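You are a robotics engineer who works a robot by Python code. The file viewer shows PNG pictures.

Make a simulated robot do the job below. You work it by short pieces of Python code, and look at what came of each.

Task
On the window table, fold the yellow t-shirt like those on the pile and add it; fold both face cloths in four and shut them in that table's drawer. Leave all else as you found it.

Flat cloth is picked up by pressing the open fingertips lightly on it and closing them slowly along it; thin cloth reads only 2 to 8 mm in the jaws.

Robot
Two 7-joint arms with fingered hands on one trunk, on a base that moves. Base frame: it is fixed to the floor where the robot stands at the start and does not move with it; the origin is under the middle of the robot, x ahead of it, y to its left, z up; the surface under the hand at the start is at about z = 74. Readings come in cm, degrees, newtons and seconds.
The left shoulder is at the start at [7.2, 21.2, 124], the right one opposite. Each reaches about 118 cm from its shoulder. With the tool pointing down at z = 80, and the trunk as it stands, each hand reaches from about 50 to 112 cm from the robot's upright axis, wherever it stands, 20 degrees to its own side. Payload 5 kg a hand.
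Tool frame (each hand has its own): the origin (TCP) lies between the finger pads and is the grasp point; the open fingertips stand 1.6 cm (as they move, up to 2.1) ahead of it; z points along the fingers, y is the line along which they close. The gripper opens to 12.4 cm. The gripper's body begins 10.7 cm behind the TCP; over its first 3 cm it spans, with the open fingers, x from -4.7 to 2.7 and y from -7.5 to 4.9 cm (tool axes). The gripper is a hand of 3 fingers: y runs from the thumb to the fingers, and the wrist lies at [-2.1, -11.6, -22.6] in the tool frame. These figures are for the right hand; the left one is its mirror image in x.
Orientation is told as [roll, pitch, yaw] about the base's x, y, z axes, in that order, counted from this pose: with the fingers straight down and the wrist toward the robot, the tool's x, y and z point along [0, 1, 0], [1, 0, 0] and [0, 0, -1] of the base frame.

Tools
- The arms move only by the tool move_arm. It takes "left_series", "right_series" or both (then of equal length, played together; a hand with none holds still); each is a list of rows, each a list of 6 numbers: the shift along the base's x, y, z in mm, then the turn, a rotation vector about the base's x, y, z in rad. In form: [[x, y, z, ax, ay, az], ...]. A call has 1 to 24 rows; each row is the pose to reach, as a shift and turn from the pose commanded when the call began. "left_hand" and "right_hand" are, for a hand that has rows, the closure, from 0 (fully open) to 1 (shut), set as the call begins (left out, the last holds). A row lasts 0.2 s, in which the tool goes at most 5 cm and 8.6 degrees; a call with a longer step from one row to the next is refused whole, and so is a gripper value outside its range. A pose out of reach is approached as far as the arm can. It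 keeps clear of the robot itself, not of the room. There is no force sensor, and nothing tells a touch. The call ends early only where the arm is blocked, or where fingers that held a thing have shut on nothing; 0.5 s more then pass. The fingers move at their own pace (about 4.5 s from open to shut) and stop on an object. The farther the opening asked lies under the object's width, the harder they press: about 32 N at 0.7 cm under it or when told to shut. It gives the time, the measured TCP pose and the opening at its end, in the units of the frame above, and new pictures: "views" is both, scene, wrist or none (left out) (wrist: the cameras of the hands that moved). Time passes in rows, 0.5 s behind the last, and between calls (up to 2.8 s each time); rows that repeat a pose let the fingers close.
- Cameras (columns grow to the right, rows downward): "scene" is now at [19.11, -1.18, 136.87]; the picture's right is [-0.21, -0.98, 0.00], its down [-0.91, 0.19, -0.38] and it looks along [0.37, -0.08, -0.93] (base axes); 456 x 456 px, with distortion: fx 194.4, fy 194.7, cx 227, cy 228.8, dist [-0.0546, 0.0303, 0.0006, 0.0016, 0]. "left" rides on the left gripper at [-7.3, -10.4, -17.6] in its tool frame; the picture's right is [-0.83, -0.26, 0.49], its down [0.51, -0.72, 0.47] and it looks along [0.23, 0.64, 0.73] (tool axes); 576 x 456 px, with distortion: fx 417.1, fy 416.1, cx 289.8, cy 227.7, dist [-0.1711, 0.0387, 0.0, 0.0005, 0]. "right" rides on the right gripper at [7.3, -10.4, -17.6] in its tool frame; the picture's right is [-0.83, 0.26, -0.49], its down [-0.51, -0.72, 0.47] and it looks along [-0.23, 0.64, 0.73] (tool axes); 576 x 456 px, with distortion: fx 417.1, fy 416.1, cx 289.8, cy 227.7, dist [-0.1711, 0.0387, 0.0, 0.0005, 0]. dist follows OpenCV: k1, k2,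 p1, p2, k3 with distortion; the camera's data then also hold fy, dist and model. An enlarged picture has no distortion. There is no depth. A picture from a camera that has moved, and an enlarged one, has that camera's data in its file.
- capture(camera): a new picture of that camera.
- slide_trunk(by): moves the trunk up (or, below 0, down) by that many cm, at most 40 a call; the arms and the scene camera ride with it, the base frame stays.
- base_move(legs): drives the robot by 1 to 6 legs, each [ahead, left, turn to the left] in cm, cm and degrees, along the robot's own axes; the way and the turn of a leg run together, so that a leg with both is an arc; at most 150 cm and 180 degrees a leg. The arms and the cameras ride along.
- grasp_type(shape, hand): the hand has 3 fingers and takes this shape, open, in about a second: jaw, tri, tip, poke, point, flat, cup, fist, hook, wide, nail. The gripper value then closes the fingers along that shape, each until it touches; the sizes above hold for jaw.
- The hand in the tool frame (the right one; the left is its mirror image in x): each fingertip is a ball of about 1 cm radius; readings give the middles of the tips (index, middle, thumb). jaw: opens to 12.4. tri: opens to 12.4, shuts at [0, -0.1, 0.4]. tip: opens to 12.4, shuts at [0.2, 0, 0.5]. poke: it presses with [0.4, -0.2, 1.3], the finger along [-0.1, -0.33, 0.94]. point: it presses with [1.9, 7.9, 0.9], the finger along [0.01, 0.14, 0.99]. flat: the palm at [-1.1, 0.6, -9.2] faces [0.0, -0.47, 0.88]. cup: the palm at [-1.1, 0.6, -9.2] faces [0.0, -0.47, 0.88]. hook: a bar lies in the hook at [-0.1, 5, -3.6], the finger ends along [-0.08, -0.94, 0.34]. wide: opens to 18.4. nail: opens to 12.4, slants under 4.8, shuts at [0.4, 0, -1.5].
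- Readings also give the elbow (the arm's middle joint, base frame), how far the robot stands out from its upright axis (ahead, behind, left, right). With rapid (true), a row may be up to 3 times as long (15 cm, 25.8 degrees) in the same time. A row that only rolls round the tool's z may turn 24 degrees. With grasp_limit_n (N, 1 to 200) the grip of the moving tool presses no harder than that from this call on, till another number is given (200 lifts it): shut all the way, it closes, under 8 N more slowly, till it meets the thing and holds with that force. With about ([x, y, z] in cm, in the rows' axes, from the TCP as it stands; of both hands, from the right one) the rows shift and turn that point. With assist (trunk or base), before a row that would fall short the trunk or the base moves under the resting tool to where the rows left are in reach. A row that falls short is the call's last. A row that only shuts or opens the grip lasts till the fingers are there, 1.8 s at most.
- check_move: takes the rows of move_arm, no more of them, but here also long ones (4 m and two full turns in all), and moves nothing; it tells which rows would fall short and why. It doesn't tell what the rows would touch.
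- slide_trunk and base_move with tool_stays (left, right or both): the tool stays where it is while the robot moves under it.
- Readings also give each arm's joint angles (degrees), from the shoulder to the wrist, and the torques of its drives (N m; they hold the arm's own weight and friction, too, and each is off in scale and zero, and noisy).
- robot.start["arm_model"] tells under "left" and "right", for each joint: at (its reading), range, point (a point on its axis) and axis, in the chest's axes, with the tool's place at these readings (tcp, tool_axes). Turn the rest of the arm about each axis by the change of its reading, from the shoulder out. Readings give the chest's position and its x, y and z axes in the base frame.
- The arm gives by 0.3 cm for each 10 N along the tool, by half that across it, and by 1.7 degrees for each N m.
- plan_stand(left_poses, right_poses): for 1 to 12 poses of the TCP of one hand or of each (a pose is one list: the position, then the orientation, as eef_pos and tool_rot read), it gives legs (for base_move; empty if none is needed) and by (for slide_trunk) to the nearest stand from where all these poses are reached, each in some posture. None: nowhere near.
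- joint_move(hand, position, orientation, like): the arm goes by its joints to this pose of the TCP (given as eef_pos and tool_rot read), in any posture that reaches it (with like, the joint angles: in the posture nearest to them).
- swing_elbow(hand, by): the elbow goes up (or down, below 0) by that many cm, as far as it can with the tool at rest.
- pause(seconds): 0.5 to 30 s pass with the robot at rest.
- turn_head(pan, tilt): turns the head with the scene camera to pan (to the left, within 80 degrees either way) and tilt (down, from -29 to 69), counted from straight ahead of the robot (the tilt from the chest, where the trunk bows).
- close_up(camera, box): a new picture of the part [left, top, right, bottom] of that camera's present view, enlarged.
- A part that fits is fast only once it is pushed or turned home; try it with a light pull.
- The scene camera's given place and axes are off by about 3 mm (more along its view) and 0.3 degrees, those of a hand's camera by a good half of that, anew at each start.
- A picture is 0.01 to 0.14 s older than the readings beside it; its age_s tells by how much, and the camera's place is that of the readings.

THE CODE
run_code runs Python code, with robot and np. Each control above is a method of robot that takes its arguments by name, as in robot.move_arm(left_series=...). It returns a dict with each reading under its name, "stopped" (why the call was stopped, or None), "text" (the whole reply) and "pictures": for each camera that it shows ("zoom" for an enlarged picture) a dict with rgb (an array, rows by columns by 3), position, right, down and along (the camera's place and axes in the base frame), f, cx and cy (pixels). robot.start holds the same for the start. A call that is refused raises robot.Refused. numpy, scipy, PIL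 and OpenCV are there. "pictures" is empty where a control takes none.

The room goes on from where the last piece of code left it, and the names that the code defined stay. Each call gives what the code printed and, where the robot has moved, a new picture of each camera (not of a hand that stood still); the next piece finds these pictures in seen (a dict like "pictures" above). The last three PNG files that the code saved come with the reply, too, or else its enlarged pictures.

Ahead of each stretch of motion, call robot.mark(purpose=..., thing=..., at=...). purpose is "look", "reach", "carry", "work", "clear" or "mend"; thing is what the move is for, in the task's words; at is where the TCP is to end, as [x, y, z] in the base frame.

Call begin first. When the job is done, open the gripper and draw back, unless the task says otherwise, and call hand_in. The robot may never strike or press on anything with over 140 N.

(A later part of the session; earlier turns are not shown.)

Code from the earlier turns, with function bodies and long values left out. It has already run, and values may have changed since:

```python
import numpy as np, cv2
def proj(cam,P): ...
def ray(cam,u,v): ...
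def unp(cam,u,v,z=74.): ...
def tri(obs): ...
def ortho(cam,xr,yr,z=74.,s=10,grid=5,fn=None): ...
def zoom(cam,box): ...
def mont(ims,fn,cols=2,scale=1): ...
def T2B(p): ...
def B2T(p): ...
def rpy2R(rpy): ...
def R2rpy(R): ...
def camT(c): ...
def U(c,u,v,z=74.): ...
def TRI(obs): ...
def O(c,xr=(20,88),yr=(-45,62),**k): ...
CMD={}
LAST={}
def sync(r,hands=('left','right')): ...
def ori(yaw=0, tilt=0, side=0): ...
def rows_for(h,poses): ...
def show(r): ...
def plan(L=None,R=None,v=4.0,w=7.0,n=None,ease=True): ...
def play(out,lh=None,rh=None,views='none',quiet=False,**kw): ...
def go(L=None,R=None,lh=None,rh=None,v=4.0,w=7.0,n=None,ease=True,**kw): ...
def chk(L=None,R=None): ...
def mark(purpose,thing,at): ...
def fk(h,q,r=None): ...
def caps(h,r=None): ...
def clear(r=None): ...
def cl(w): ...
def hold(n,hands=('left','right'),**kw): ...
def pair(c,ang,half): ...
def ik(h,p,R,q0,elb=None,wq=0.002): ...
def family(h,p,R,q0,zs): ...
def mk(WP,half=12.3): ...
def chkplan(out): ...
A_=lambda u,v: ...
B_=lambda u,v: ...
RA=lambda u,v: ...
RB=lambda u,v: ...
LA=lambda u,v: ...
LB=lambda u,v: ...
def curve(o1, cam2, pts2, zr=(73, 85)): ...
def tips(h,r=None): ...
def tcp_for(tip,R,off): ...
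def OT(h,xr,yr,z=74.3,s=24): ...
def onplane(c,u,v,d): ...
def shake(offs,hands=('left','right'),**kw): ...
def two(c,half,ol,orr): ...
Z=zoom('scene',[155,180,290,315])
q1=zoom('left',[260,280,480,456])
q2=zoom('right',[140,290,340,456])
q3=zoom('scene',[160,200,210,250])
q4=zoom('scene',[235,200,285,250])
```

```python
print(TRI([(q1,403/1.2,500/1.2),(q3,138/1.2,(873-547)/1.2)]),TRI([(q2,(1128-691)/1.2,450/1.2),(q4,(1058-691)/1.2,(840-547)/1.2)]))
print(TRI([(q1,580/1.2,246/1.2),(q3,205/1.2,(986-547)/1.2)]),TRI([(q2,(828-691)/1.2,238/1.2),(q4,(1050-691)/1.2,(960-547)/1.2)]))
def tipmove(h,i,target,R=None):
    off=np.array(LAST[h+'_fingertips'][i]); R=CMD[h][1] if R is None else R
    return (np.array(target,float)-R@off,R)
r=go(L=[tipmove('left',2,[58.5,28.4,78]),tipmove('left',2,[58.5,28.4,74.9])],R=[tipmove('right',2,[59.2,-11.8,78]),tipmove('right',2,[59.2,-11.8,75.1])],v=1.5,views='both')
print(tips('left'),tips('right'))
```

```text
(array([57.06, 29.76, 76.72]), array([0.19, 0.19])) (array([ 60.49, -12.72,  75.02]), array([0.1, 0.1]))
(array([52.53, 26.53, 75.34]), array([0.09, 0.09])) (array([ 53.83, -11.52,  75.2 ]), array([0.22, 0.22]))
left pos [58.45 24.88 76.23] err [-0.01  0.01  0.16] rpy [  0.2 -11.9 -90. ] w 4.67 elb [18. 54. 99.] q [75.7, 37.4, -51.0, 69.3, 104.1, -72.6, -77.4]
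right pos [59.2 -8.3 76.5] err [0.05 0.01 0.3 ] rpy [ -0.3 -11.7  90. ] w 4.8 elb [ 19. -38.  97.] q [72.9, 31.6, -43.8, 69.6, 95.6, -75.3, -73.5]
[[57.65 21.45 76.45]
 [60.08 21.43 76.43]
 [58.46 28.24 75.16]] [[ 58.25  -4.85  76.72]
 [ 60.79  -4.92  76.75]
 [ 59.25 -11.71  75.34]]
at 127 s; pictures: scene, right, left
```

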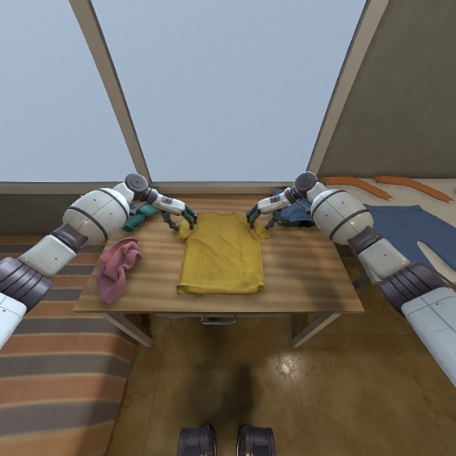

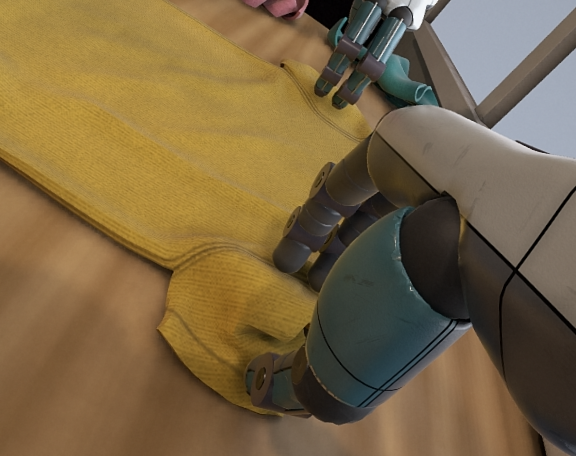

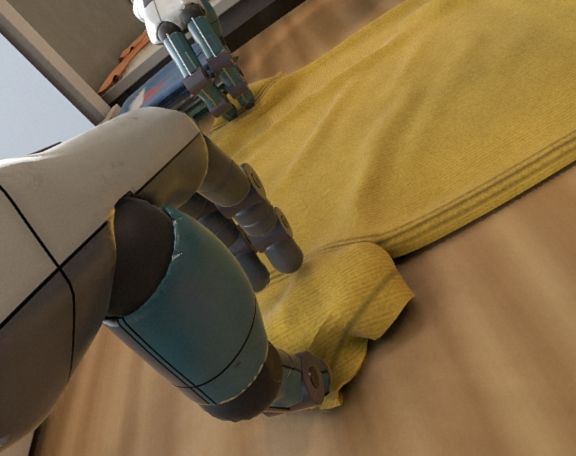

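```python
def rel(h,d,R=None): return (CMD[h][0]+np.array(d,float),R)
r=go(L=[rel('left',[0.8,4.5,0.03])],R=[rel('right',[0.3,-2.7,0.1])],v=1.0,views='both')
print(tips('left'),tips('right'))
Z=zoom('scene',[155,180,290,315]);O(Z,z=74.5,xr=(24,80),yr=(-20,42),s=14,fn='o1.png');
```

```text
left pos [59.25 29.32 76.22] err [-0.01 -0.04  0.12] rpy [  0.1 -11.9 -90. ] w 4.95 elb [ 18.  55. 100.] q [76.5, 38.6, -50.5, 65.1, 106.1, -75.3, -81.6]
right pos [ 59.46 -10.97  76.36] err [0.01 0.04 0.06] rpy [ -0.2 -11.9  90.1] w 4.94 elb [ 19. -39.  97.] q [73.2, 33.0, -43.7, 68.0, 97.5, -76.3, -76.0]
[[58.45 25.9  76.44]
 [60.88 25.87 76.42]
 [59.26 32.69 75.15]] [[ 58.49  -7.53  76.59]
 [ 61.03  -7.59  76.62]
 [ 59.46 -14.45  75.27]]
at 129 s; pictures: scene, right, left, o1.png
```

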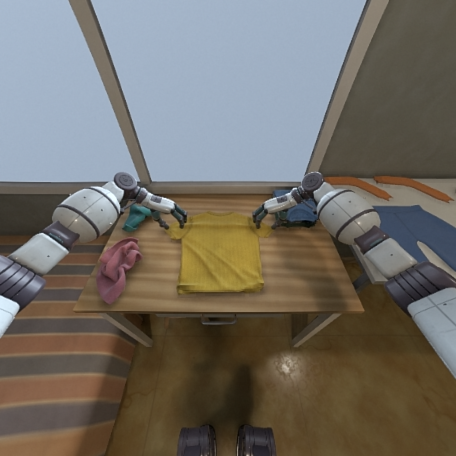

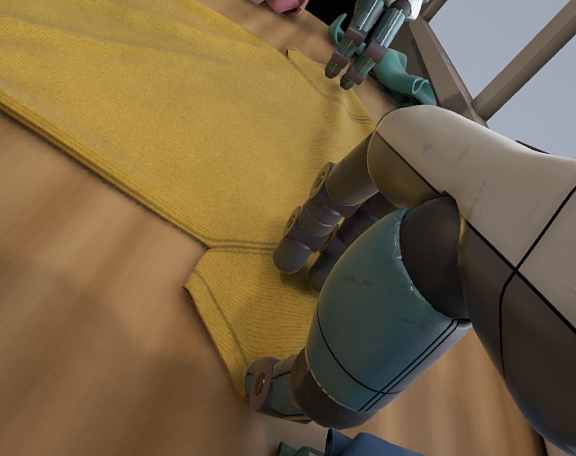

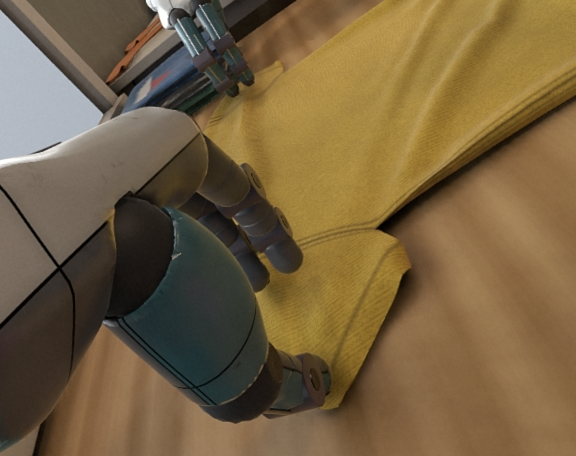

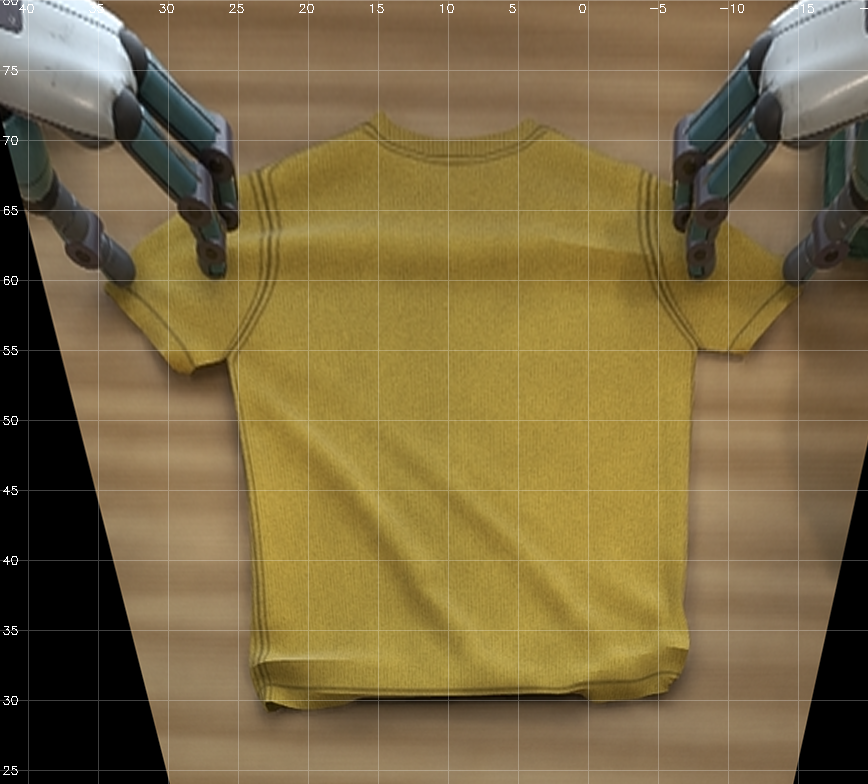

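```python
q3=zoom('scene',[170,262,220,312]);q4=zoom('scene',[220,262,270,312])
mont([q3,q4],'m1.png',scale=1.5)
```

```text
at 129 s; pictures: m1.png
```

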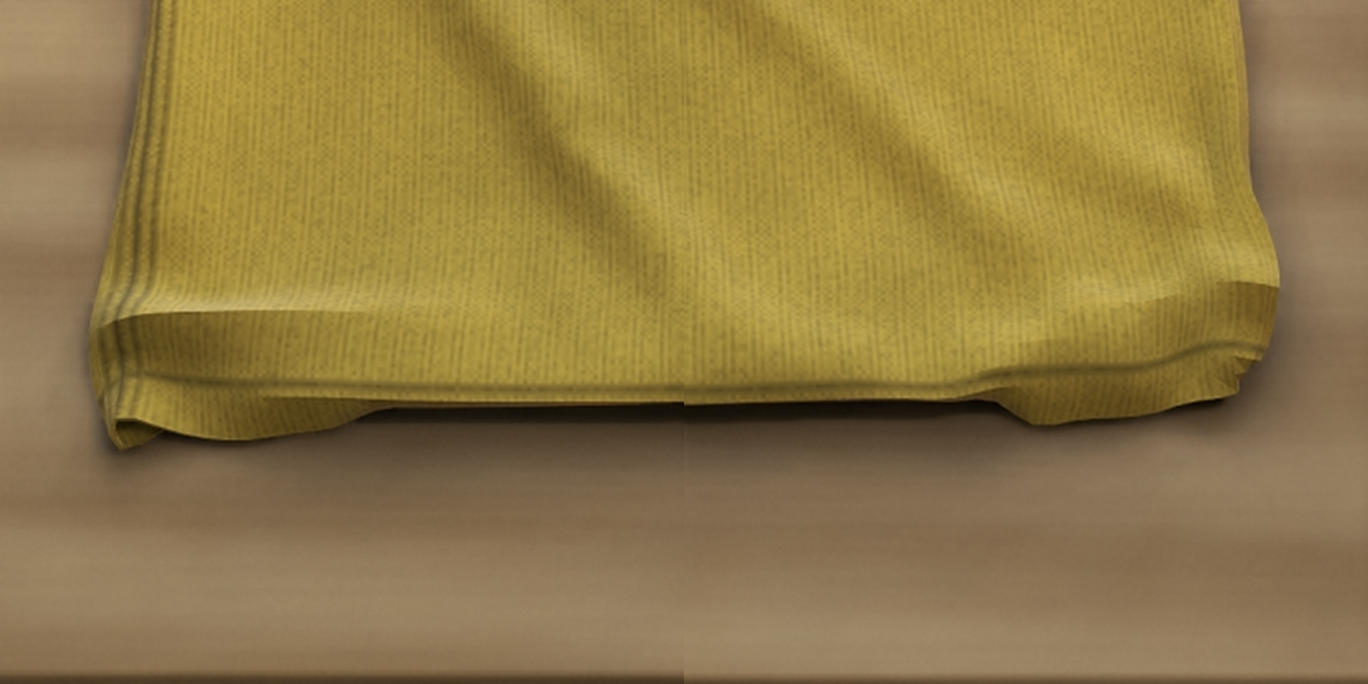

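```python
mark('reach','yellow t-shirt',[33.6,-5.2,75.4])
chk(L=[([33.6,-5.2,79],ori(-90)),([33.6,3.2,77.2],ori(-90,45))],R=[([59.5,-12.3,75.6],ori(90)),([59.5,11.8,78],ori(90,-42))])
pr=CMD['right'][0].copy()
oR=plan(R=[([59.5,-12.3,75.7],ori(90,0))],n=5,ease=False)['right']
oL=plan(L=[([59,28.5,80],ori(-90,8)),([46,12,84],ori(-90,2)),([33.6,-4.2,80.5],ori(-90)),([33.6,-5.2,78.5],ori(-90))])['left']
oR=oR+[oR[-1]]*(len(oL)-len(oR))
r=play({'left':oL,'right':oR},lh=cl(2.3),rh=cl(2.3),views='both');print(clear(),tips('left'),tips('right'))
mont([OT('left',(24,44),(-14,6),s=24),OT('right',(48,68),(-20,0),s=24)],'o1.png')
```

```text
every row is in reach
left fingertips at the last pose, as now bent (base frame): [[31.0, -10.6, 79.2], [33.3, -11.5, 79.3], [33.5, -6.0, 74.4]]
right fingertips at the last pose, as now bent (base frame): [[59.9, -6.5, 75.3], [62.3, -7.3, 75.3], [59.1, -11.6, 80.2]]
left pos [33.6  -5.22 78.52] err [-0.   -0.02  0.02] rpy [  0.2   0.1 -89.8] w 2.22 elb [20. 47. 95.] q [74.3, 28.8, -69.4, 112.0, 65.5, -64.9, -18.5]
right pos [ 59.55 -12.26  75.74] err [0.05 0.04 0.04] rpy [-0.1 -0.2 90. ] w 0.92 elb [ 20. -39.  99.] q [76.5, 33.7, -48.9, 70.9, 88.5, -77.1, -69.1]
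[(17.6, 'hand', 'cam'), (17.9, 'hand', 'hand')] [[32.89 -7.3  78.01]
 [35.21 -7.38 78.01]
 [33.64 -2.93 78.14]] [[ 58.72 -10.91  75.21]
 [ 61.13 -11.02  75.21]
 [ 59.65 -14.04  75.43]]
at 132 s; pictures: scene, right, left, o1.png
```

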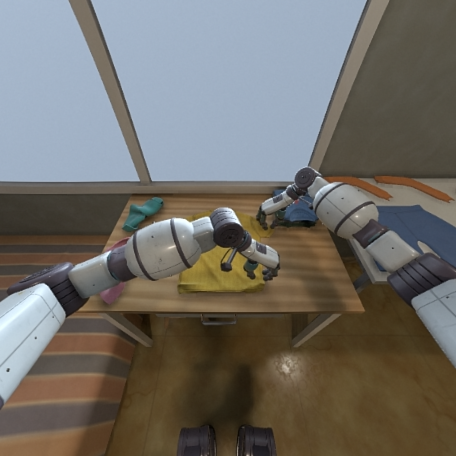

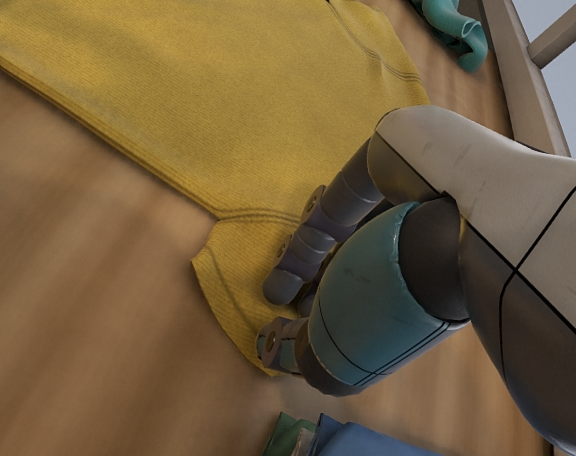

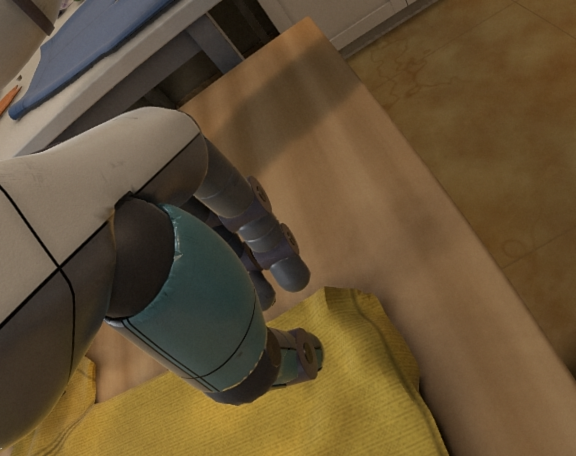

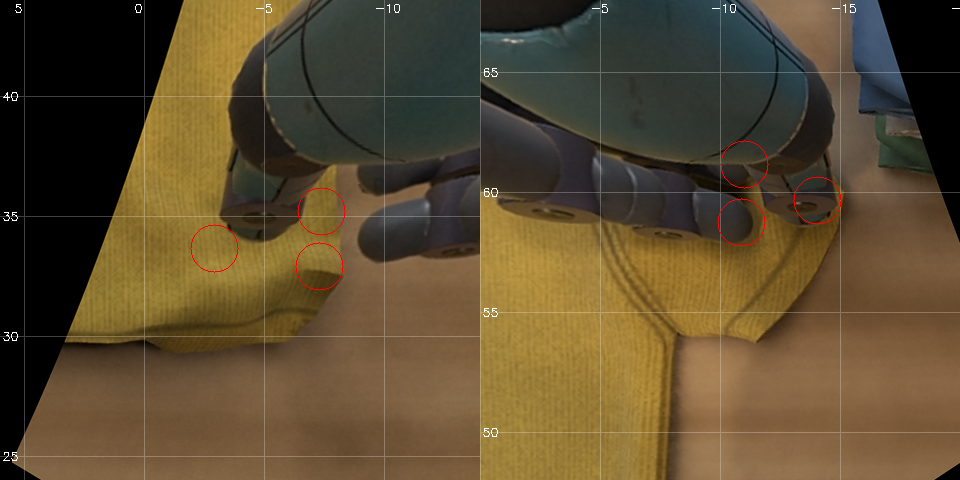

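```python
r=go(L=[([33.4,-5.2,77.2],None)],R=[([59.5,-12.1,76.6],None)],rh=cl(2.6),n=3)
r=go(L=[([33.3,-5.2,75.35],None)],R=[([59.5,-12.1,75.45],None)],n=2)
r=play(plan(L=[rel('left',[0,0.9,0])],R=[rel('right',[0,0.9,0])],n=4,ease=False),lh=1,rh=1,quiet=True)
r=hold(3,views='both');print(r['left_fingertips'],r['right_fingertips'])
```

```text
left pos [33.35 -5.25 77.18] err [-0.05 -0.05 -0.02] rpy [  0.2   0.  -89.8] w 2.22 elb [19. 47. 95.] q [73.3, 28.9, -69.8, 111.5, 64.8, -64.0, -19.1]
right pos [ 59.52 -12.02  76.61] err [0.02 0.08 0.01] rpy [-0.1 -0.2 90. ] w 2.61 elb [ 20. -39.  99.] q [76.8, 33.9, -48.8, 71.7, 88.4, -77.6, -68.2]
left pos [33.32 -5.19 75.56] err [0.02 0.01 0.21] rpy [  0.3   0.1 -89.8] w 2.22 elb [19. 47. 94.] q [72.4, 28.8, -70.3, 110.3, 64.0, -63.0, -20.1]
right pos [ 59.56 -11.99  75.67] err [0.06 0.11 0.22] rpy [-0.2 -0.4 90. ] w 2.64 elb [ 20. -39.  99.] q [76.4, 33.4, -48.7, 70.6, 88.3, -77.1, -69.2]
left pos [33.31 -4.38 75.59] err [ 0.01 -0.08  0.24] rpy [  0.3   0.  -89.9] w 0.0 elb [19. 48. 94.] q [72.2, 29.8, -70.0, 110.9, 64.5, -62.8, -20.7]
right pos [ 59.61 -11.11  75.68] err [0.11 0.09 0.23] rpy [-0.2 -0.3 89.9] w 0.0 elb [ 20. -39.  98.] q [76.4, 32.9, -48.9, 70.9, 87.8, -76.9, -68.5]
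[[-0.85, -0.02, 0.42], [1.55, 0.57, 0.37], [0.2, -0.83, 0.44]] [[1.0, 0.6, 0.58], [-1.56, 0.3, 0.43], [-0.09, -1.07, 0.54]]
at 136 s; pictures: scene, right, left
```

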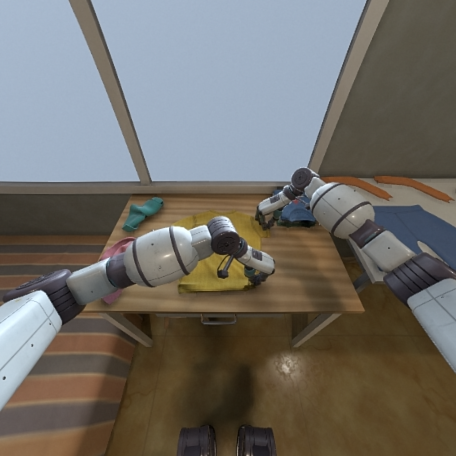

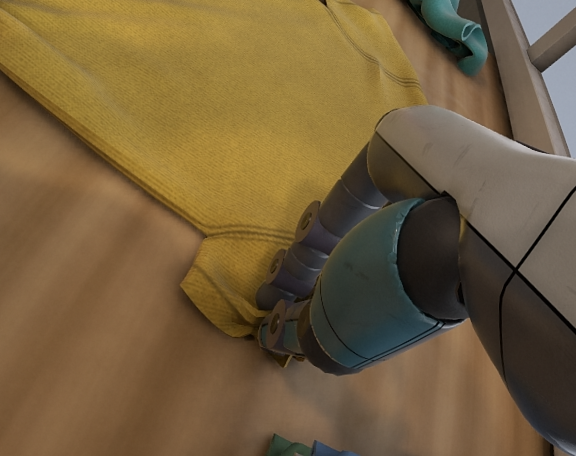

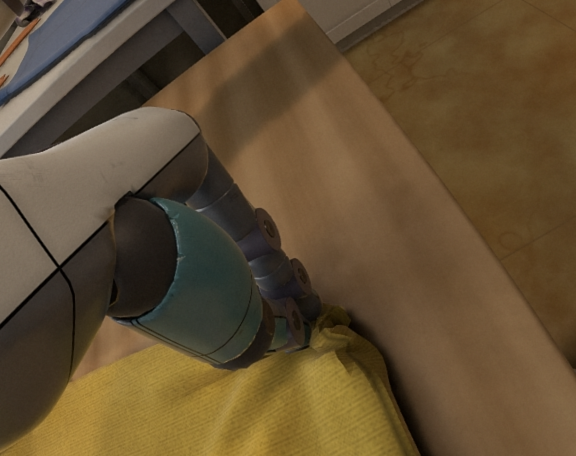

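```python
mark('work','yellow t-shirt',[59.5,11.5,78.5])
L=[([33.3,-4.0,77.6],ori(-90,8)),([33.3,-2.4,79.6],ori(-90,18)),([33.3,0,80.7],ori(-90,30)),([33.3,2.2,79.8],ori(-90,40)),([33.3,3.1,78.4],ori(-90,45))]
R=[([59.5,-10,81],ori(90,-6)),([59.5,-6,86],ori(90,-16)),([59.5,0.5,88],ori(90,-27)),([59.5,7,85.5],ori(90,-37)),([59.5,10.5,81],ori(90,-42))]
out=plan(L,R,v=2.4);chkplan(out)
r=play(out,views='both');print(clear())
Z=zoom('scene',[155,180,290,315]);O(Z,z=75,xr=(24,80),yr=(-15,38),s=14,fn='o1.png');
```

```text
16 every row is in reach
left pos [33.34  3.14 78.4 ] err [0.04 0.04 0.  ] rpy [ -0.1 -44.7 -89.9] w 0.0 elb [ 2. 56. 89.] q [46.4, 40.5, -45.4, 105.8, 120.3, -46.3, -82.0]
right pos [59.52 10.54 80.92] err [ 0.02  0.04 -0.08] rpy [ 0.1 41.9 90.3] w 0.0 elb [ 32. -16. 107.] q [94.6, 5.1, -73.6, 60.5, 60.6, -94.4, -38.3]
[(15.1, 'hand', 'cam'), (15.9, 'hand', 'fore')]
at 140 s; pictures: scene, right, left, o1.png
```

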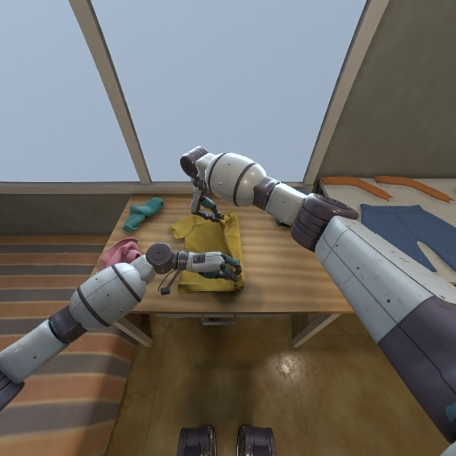

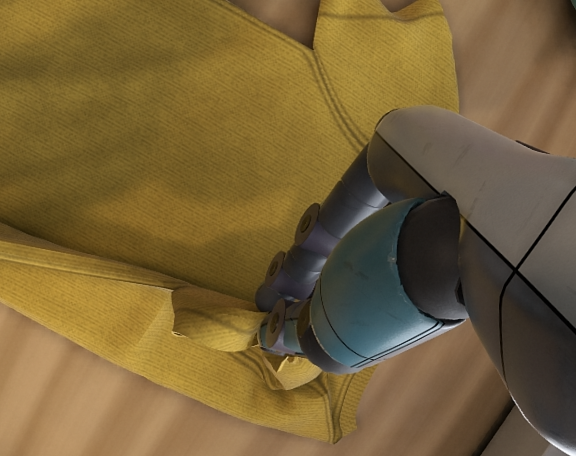

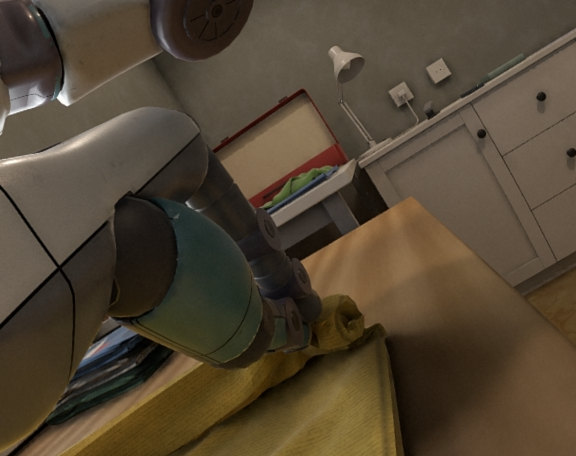

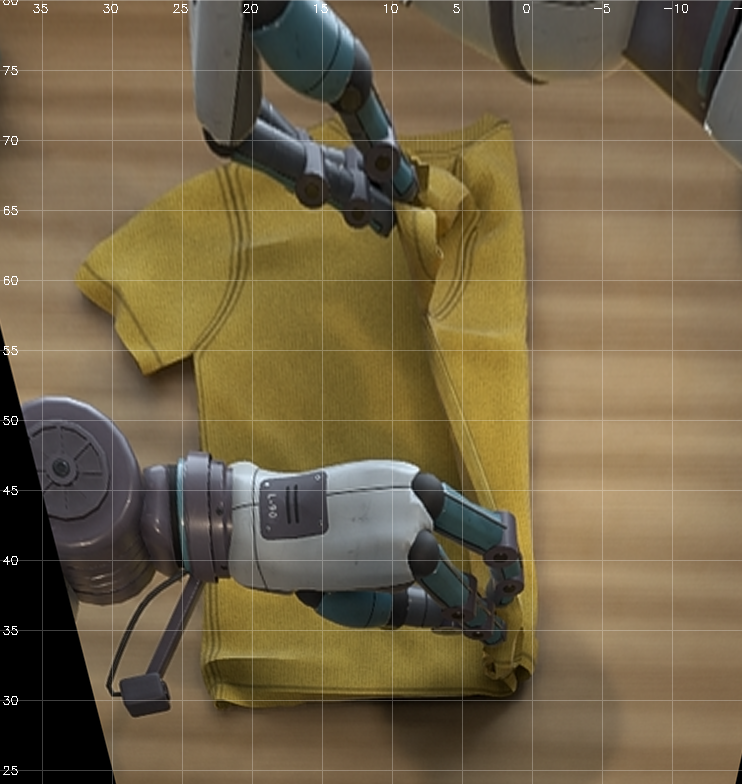

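```python
r=go(L=[([33.3,3.4,77.4],None)],R=[([59.5,10.3,78.0],None)],v=1.5,quiet=True)
mark('clear','yellow t-shirt',[59.5,18,84])
r=hold(4,lh=cl(2.2),rh=cl(2.5),quiet=True)
r=go(L=[([33.3,7.5,77.5],None),([33.3,12,81],ori(-90,30)),([34,19,83],ori(-90,10))],R=[([59.5,14.5,77.7],None),([59.5,18,81],ori(90,-28)),([59.5,24,83],ori(90,-8))],v=2.5,views='both');print(clear())
Z=zoom('scene',[155,180,290,315]);O(Z,z=75,xr=(24,80),yr=(-15,38),s=14,fn='o1.png');
```

```text
left pos [34.   19.03 82.99] err [-0.    0.03 -0.01] rpy [  0.2 -10.  -89.8] w 2.19 elb [  5.  66. 103.] q [64.0, 58.3, -53.1, 118.2, 96.0, -57.0, -48.9]
right pos [59.54 23.98 83.01] err [ 0.04 -0.02  0.01] rpy [ 0.2  8.2 90.2] w 2.58 elb [ 30. -15. 103.] q [88.4, 3.6, -59.5, 62.3, 70.8, -77.3, -43.0]
[(11.7, 'hand', 'cam'), (13.2, 'fing', 'cam')]
at 146 s; pictures: scene, right, left, o1.png
```

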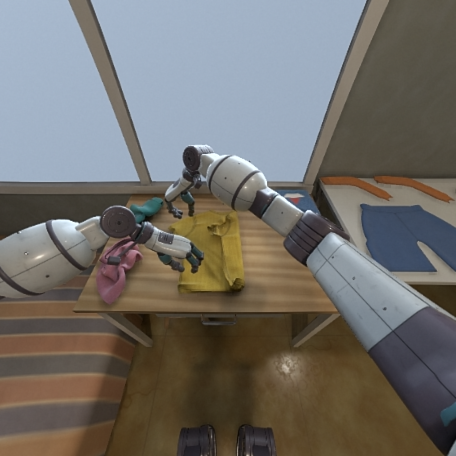

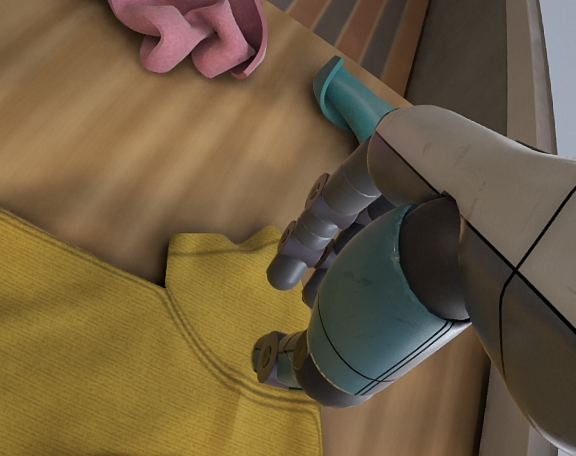

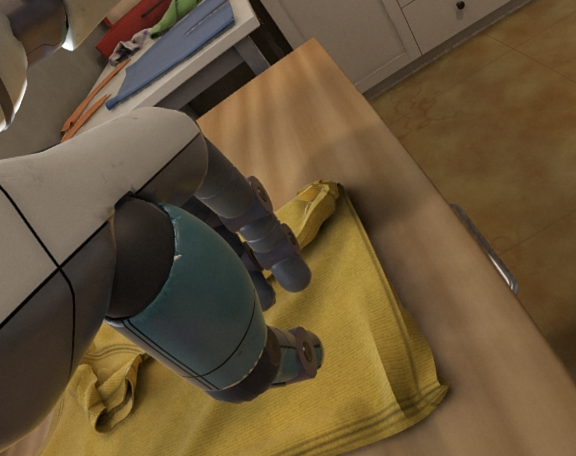

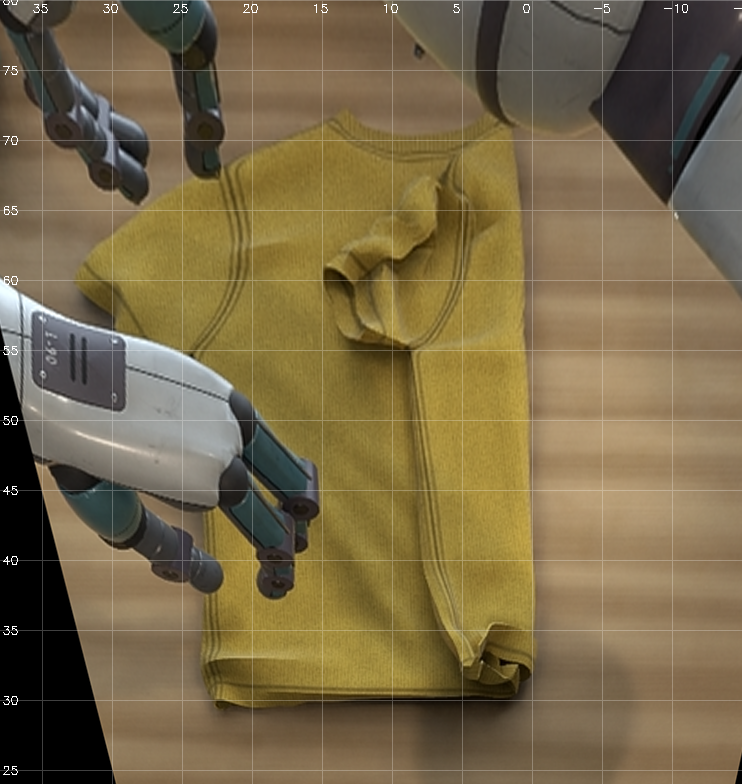

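```python
mark('reach','yellow t-shirt',[59.4,29.1,75.5])
r=go(L=[([35.5,21.2,78.5],ori(-90))],R=[([59.4,29.0,78.5],ori(90))],lh=cl(2.4),rh=cl(2.5),v=2.5,views='both');print(clear(),tips('left'),tips('right'))
mont([OT('left',(26,46),(10,30),s=24),OT('right',(48,68),(18,38),s=24)],'o1.png')
```

```text
left pos [35.48 21.14 78.51] err [-0.02 -0.06  0.01] rpy [  0.    0.1 -89.8] w 2.33 elb [  7.  65. 103.] q [67.1, 56.0, -58.3, 115.0, 86.8, -61.9, -44.9]
right pos [59.42 28.97 78.49] err [ 0.02 -0.03 -0.01] rpy [ 0.2  0.2 90.2] w 2.58 elb [ 29. -12. 100.] q [84.9, 0.1, -58.3, 56.5, 73.3, -68.9, -49.0]
[(8.8, 'hand', 'cam'), (10.7, 'fing', 'cam')] [[34.48 18.94 78.03]
 [37.04 18.95 77.99]
 [35.47 23.42 78.1 ]] [[58.67 31.11 77.99]
 [61.01 31.15 78.02]
 [59.44 26.61 78.07]]
at 147 s; pictures: scene, right, left, o1.png
```

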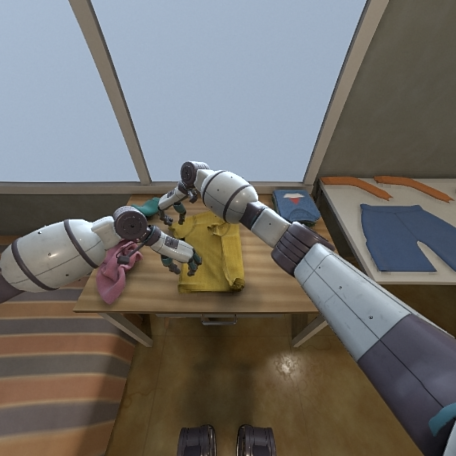

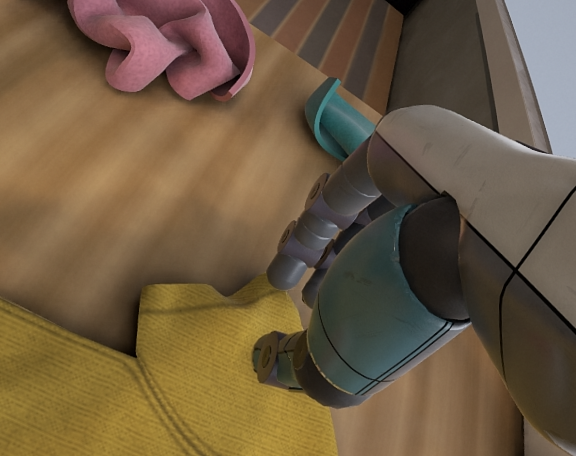

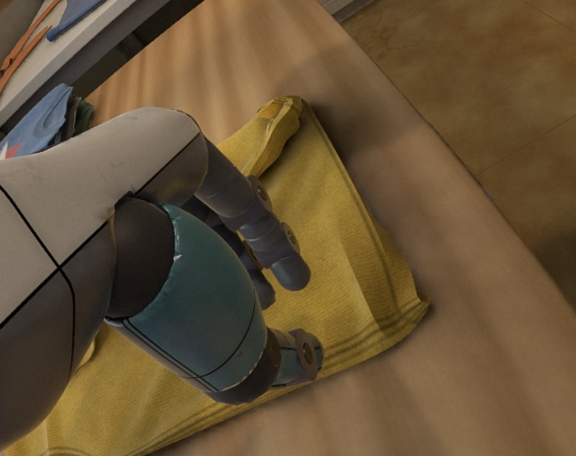

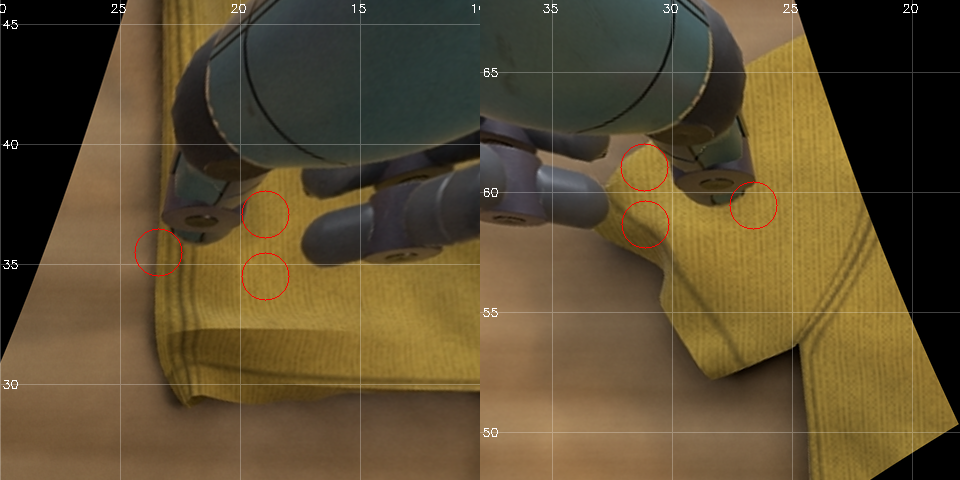

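```python
r=go(L=[([35.5,21.0,75.35],None)],R=[([59.0,29.2,75.35],None)],v=1.5)
o=plan(L=[rel('left',[0,-1.2,0])],R=[rel('right',[0,-1.2,0])],n=4,ease=False)
for h in o: o[h]+= [o[h][-1]]*3
r=play(o,lh=1,rh=1);print(r['left_fingertips'],r['right_fingertips'])
mark('work','yellow t-shirt',[59,9,79.5])
L=[([35.5,19.8,77.3],ori(-90,-8)),([35.5,18.6,78.9],ori(-90,-18)),([35.5,16.8,79.7],ori(-90,-30)),([35.5,15.2,79.2],ori(-90,-40)),([35.5,14.3,78.2],ori(-90,-45))]
R=[([59,27,80.3],ori(90,6)),([59,23.5,84.5],ori(90,17)),([59,18,86.3],ori(90,29)),([59,12.5,84.5],ori(90,40)),([59,9.8,81.3],ori(90,47))]
out=plan(L,R,v=2.4);chkplan(out)
r=play(out,views='both');print(clear())
Z=zoom('scene',[155,180,290,315]);O(Z,z=75,xr=(24,80),yr=(-15,38),s=14,fn='o1.png');
```

```text
left pos [35.52 20.92 75.5 ] err [ 0.02 -0.08  0.15] rpy [  0.1   0.  -89.8] w 2.35 elb [  7.  65. 102.] q [65.2, 54.8, -59.0, 112.7, 85.5, -60.2, -46.9]
right pos [59.03 29.27 75.72] err [0.03 0.07 0.37] rpy [ 0.1  0.  90.2] w 2.61 elb [ 28. -11.  99.] q [83.3, -0.7, -58.4, 54.5, 72.7, -67.1, -50.9]
left pos [35.51 19.77 75.55] err [ 0.01 -0.03  0.2 ] rpy [  0.2   0.1 -89.8] w 0.0 elb [  8.  64. 101.] q [65.5, 53.7, -59.3, 113.0, 84.3, -60.4, -45.5]
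right pos [59.06 28.13 75.75] err [0.06 0.13 0.4 ] rpy [ 0.1 -0.1 90.2] w 0.0 elb [ 28. -13.  99.] q [82.9, 0.5, -58.0, 56.0, 72.9, -67.6, -50.9]
[[-0.88, 0.78, 0.62], [1.54, 0.32, 0.41], [-0.01, -1.0, 0.37]] [[1.02, 0.65, 0.65], [-1.52, 0.3, 0.41], [-0.12, -0.93, 0.35]]
13 every row is in reach
left pos [35.49 14.35 78.21] err [-0.01  0.05  0.01] rpy [  0.2  45.  -89.9] w 0.0 elb [ 24.  49. 101.] q [83.9, 30.6, -78.3, 110.3, 59.3, -101.5, -14.7]
right pos [59.01  9.88 81.26] err [ 0.01  0.08 -0.04] rpy [  0.3 -47.   89.6] w 0.0 elb [ 18. -26.  89.] q [64.7, 14.9, -27.9, 63.4, 110.7, -73.3, -84.8]
[(14.4, 'hand', 'hand'), (14.8, 'hand', 'cam')]
at 154 s; pictures: scene, right, left, o1.png
```

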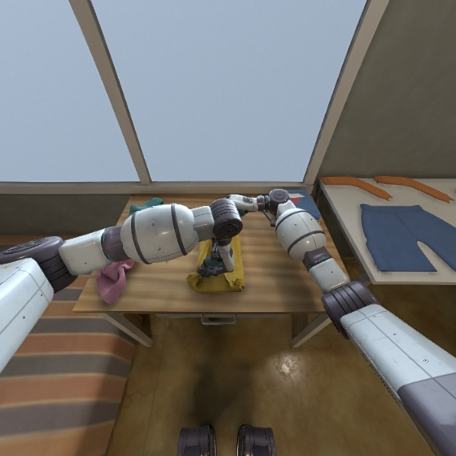

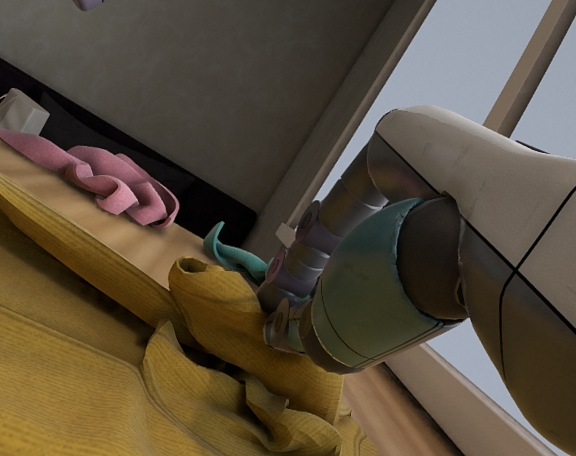

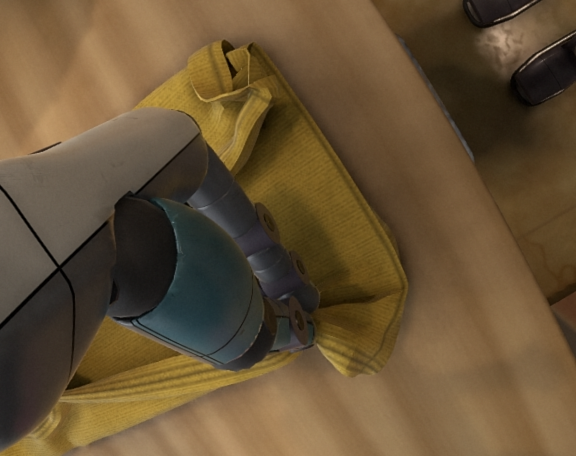

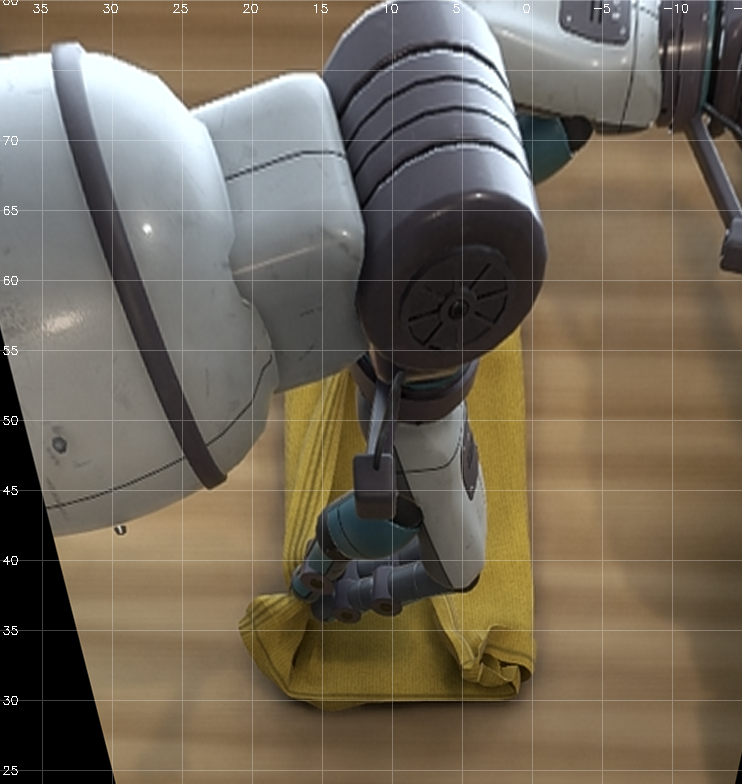

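```python
r=go(L=[([35.3,13.2,77.3],ori(-80,-45))],R=[([59,8.8,79.6],ori(90,45))],v=1.2,quiet=True)
mark('clear','yellow t-shirt',[58,-4,88])
r=hold(4,lh=cl(2.2),rh=cl(2.5),quiet=True)
r=go(L=[([35.5,10.5,77.8],ori(-80,-40)),([35.3,12,83],ori(-85,-15)),([33,20,83.5],ori(-90,0))],R=[([59,5,79.3],ori(90,36)),([59,1,83],ori(90,20)),([58,-5,87],ori(80,5))],v=2.5,views='both');print(clear())
Z=zoom('scene',[155,180,290,315]);O(Z,z=75,xr=(24,80),yr=(-15,38),s=14,fn='o1.png');
```

```text
left pos [33.03 20.01 83.54] err [0.03 0.01 0.04] rpy [  0.3   0.1 -90.1] w 2.19 elb [  7.  66. 103.] q [66.7, 57.0, -53.7, 121.6, 86.3, -65.7, -39.1]
right pos [58.02 -4.98 86.98] err [ 0.02  0.02 -0.02] rpy [-0.1 -5.1 80.1] w 2.69 elb [ 20. -39.  98.] q [75.3, 33.2, -41.6, 85.9, 83.6, -76.5, -47.0]
[(28.0, 'hand', 'fing'), (28.2, 'hand', 'hand')]
at 159 s; pictures: scene, right, left, o1.png
```

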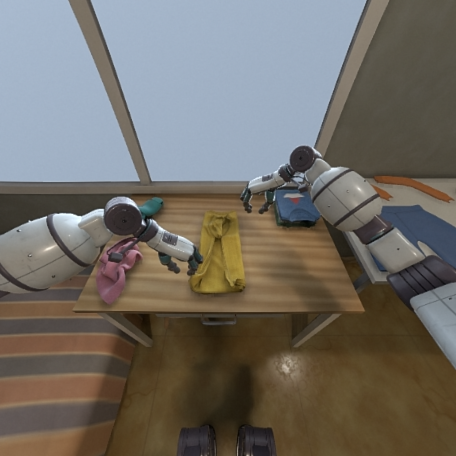

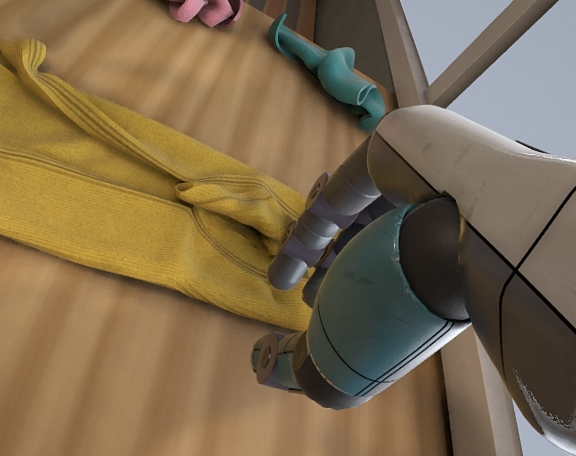

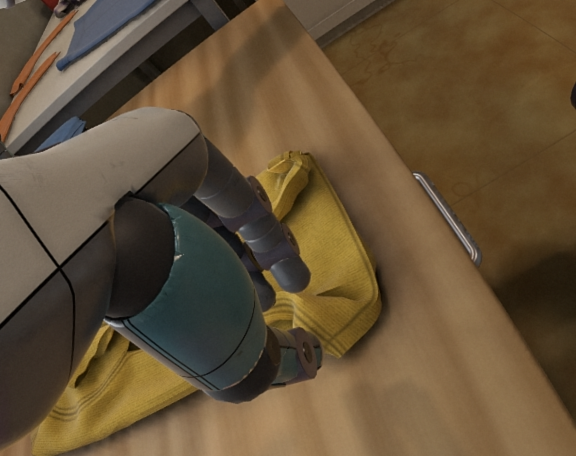

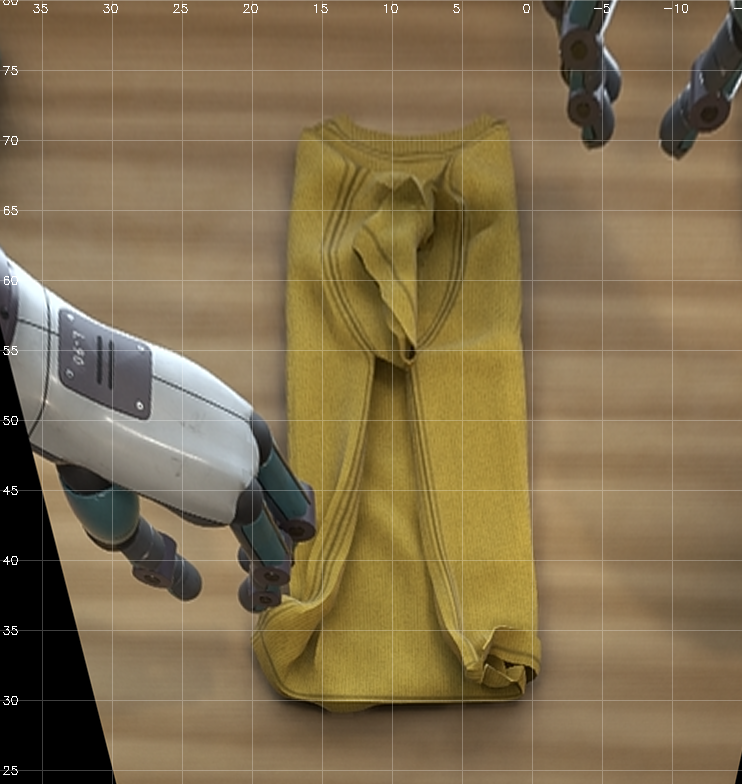

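```python
q1=zoom('left',[230,130,420,400]);q3=zoom('scene',[180,255,230,305]);q2=zoom('right',[0,20,160,150]);q4=zoom('scene',[195,200,255,260])
mont([q1,q3,q2,q4],'m1.png',scale=1.2)
```

```text
at 159 s; pictures: m1.png
```

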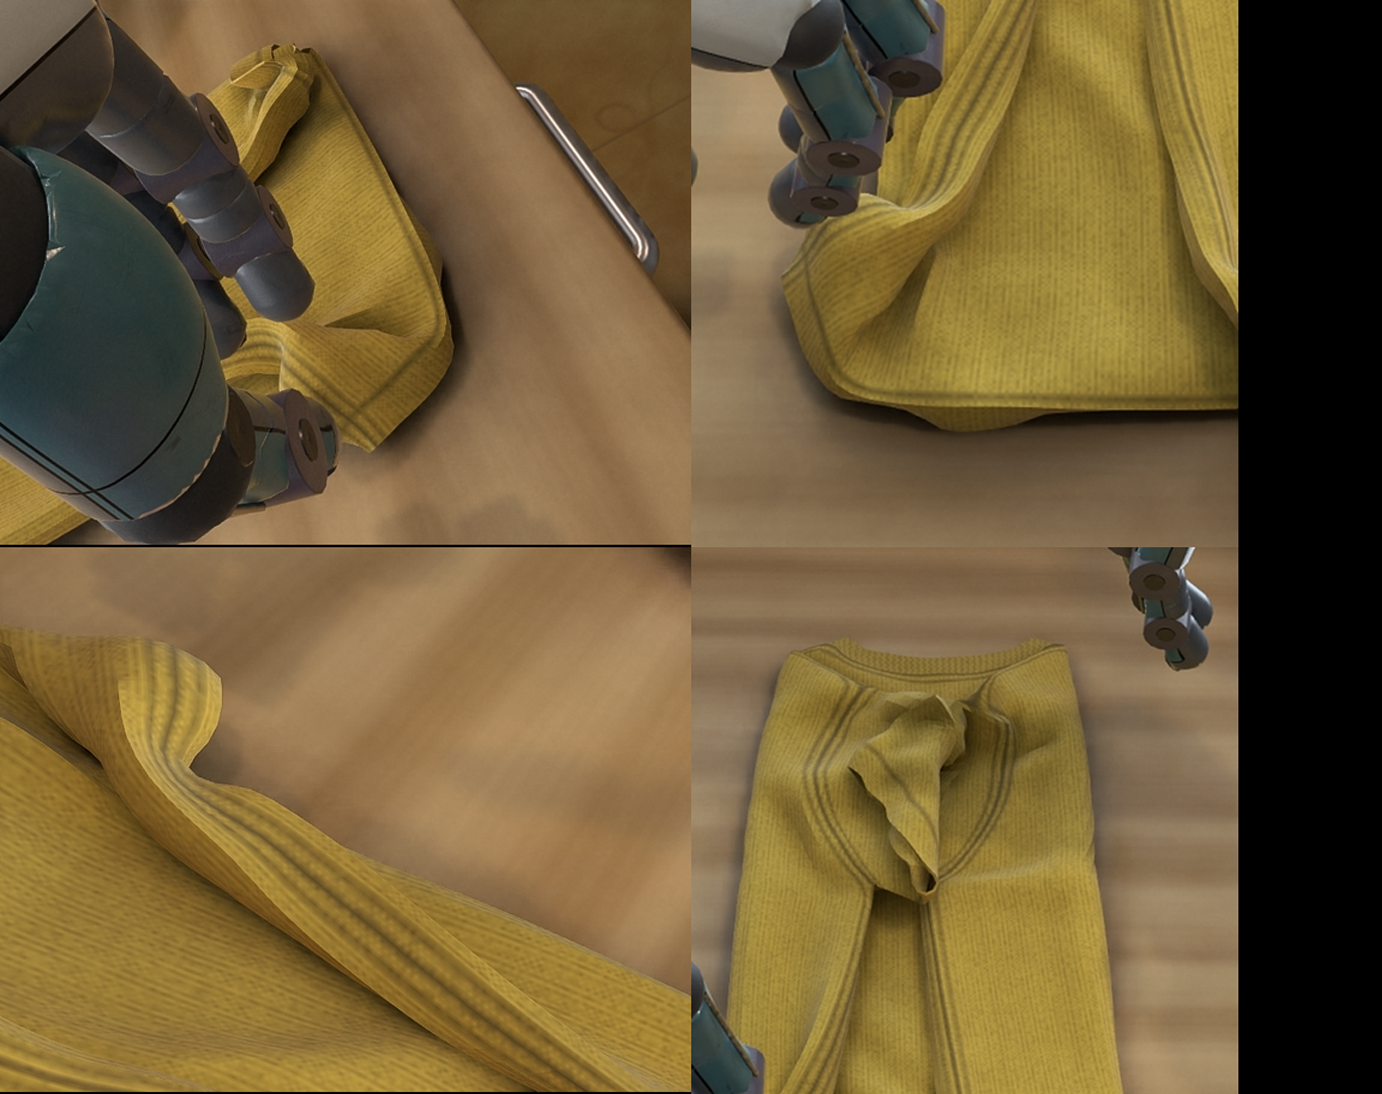

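```python
print('corner',TRI([(q1,372/1.2,450/1.2),(q3,(782-691)/1.2,276/1.2)]))
print('kink',TRI([(q1,280/1.2,345/1.2),(q3,(912-691)/1.2,210/1.2)]))
q2=zoom('right',[160,140,330,290]);q1=zoom('left',[20,290,200,456])
mont([q2,q1,q4],'m1.png',scale=1.2)
```

```text
corner (array([33.94, 20.01, 75.5 ]), array([0.18, 0.18]))
kink (array([35.36, 15.68, 77.19]), array([0.23, 0.23]))
at 159 s; pictures: m1.png
```

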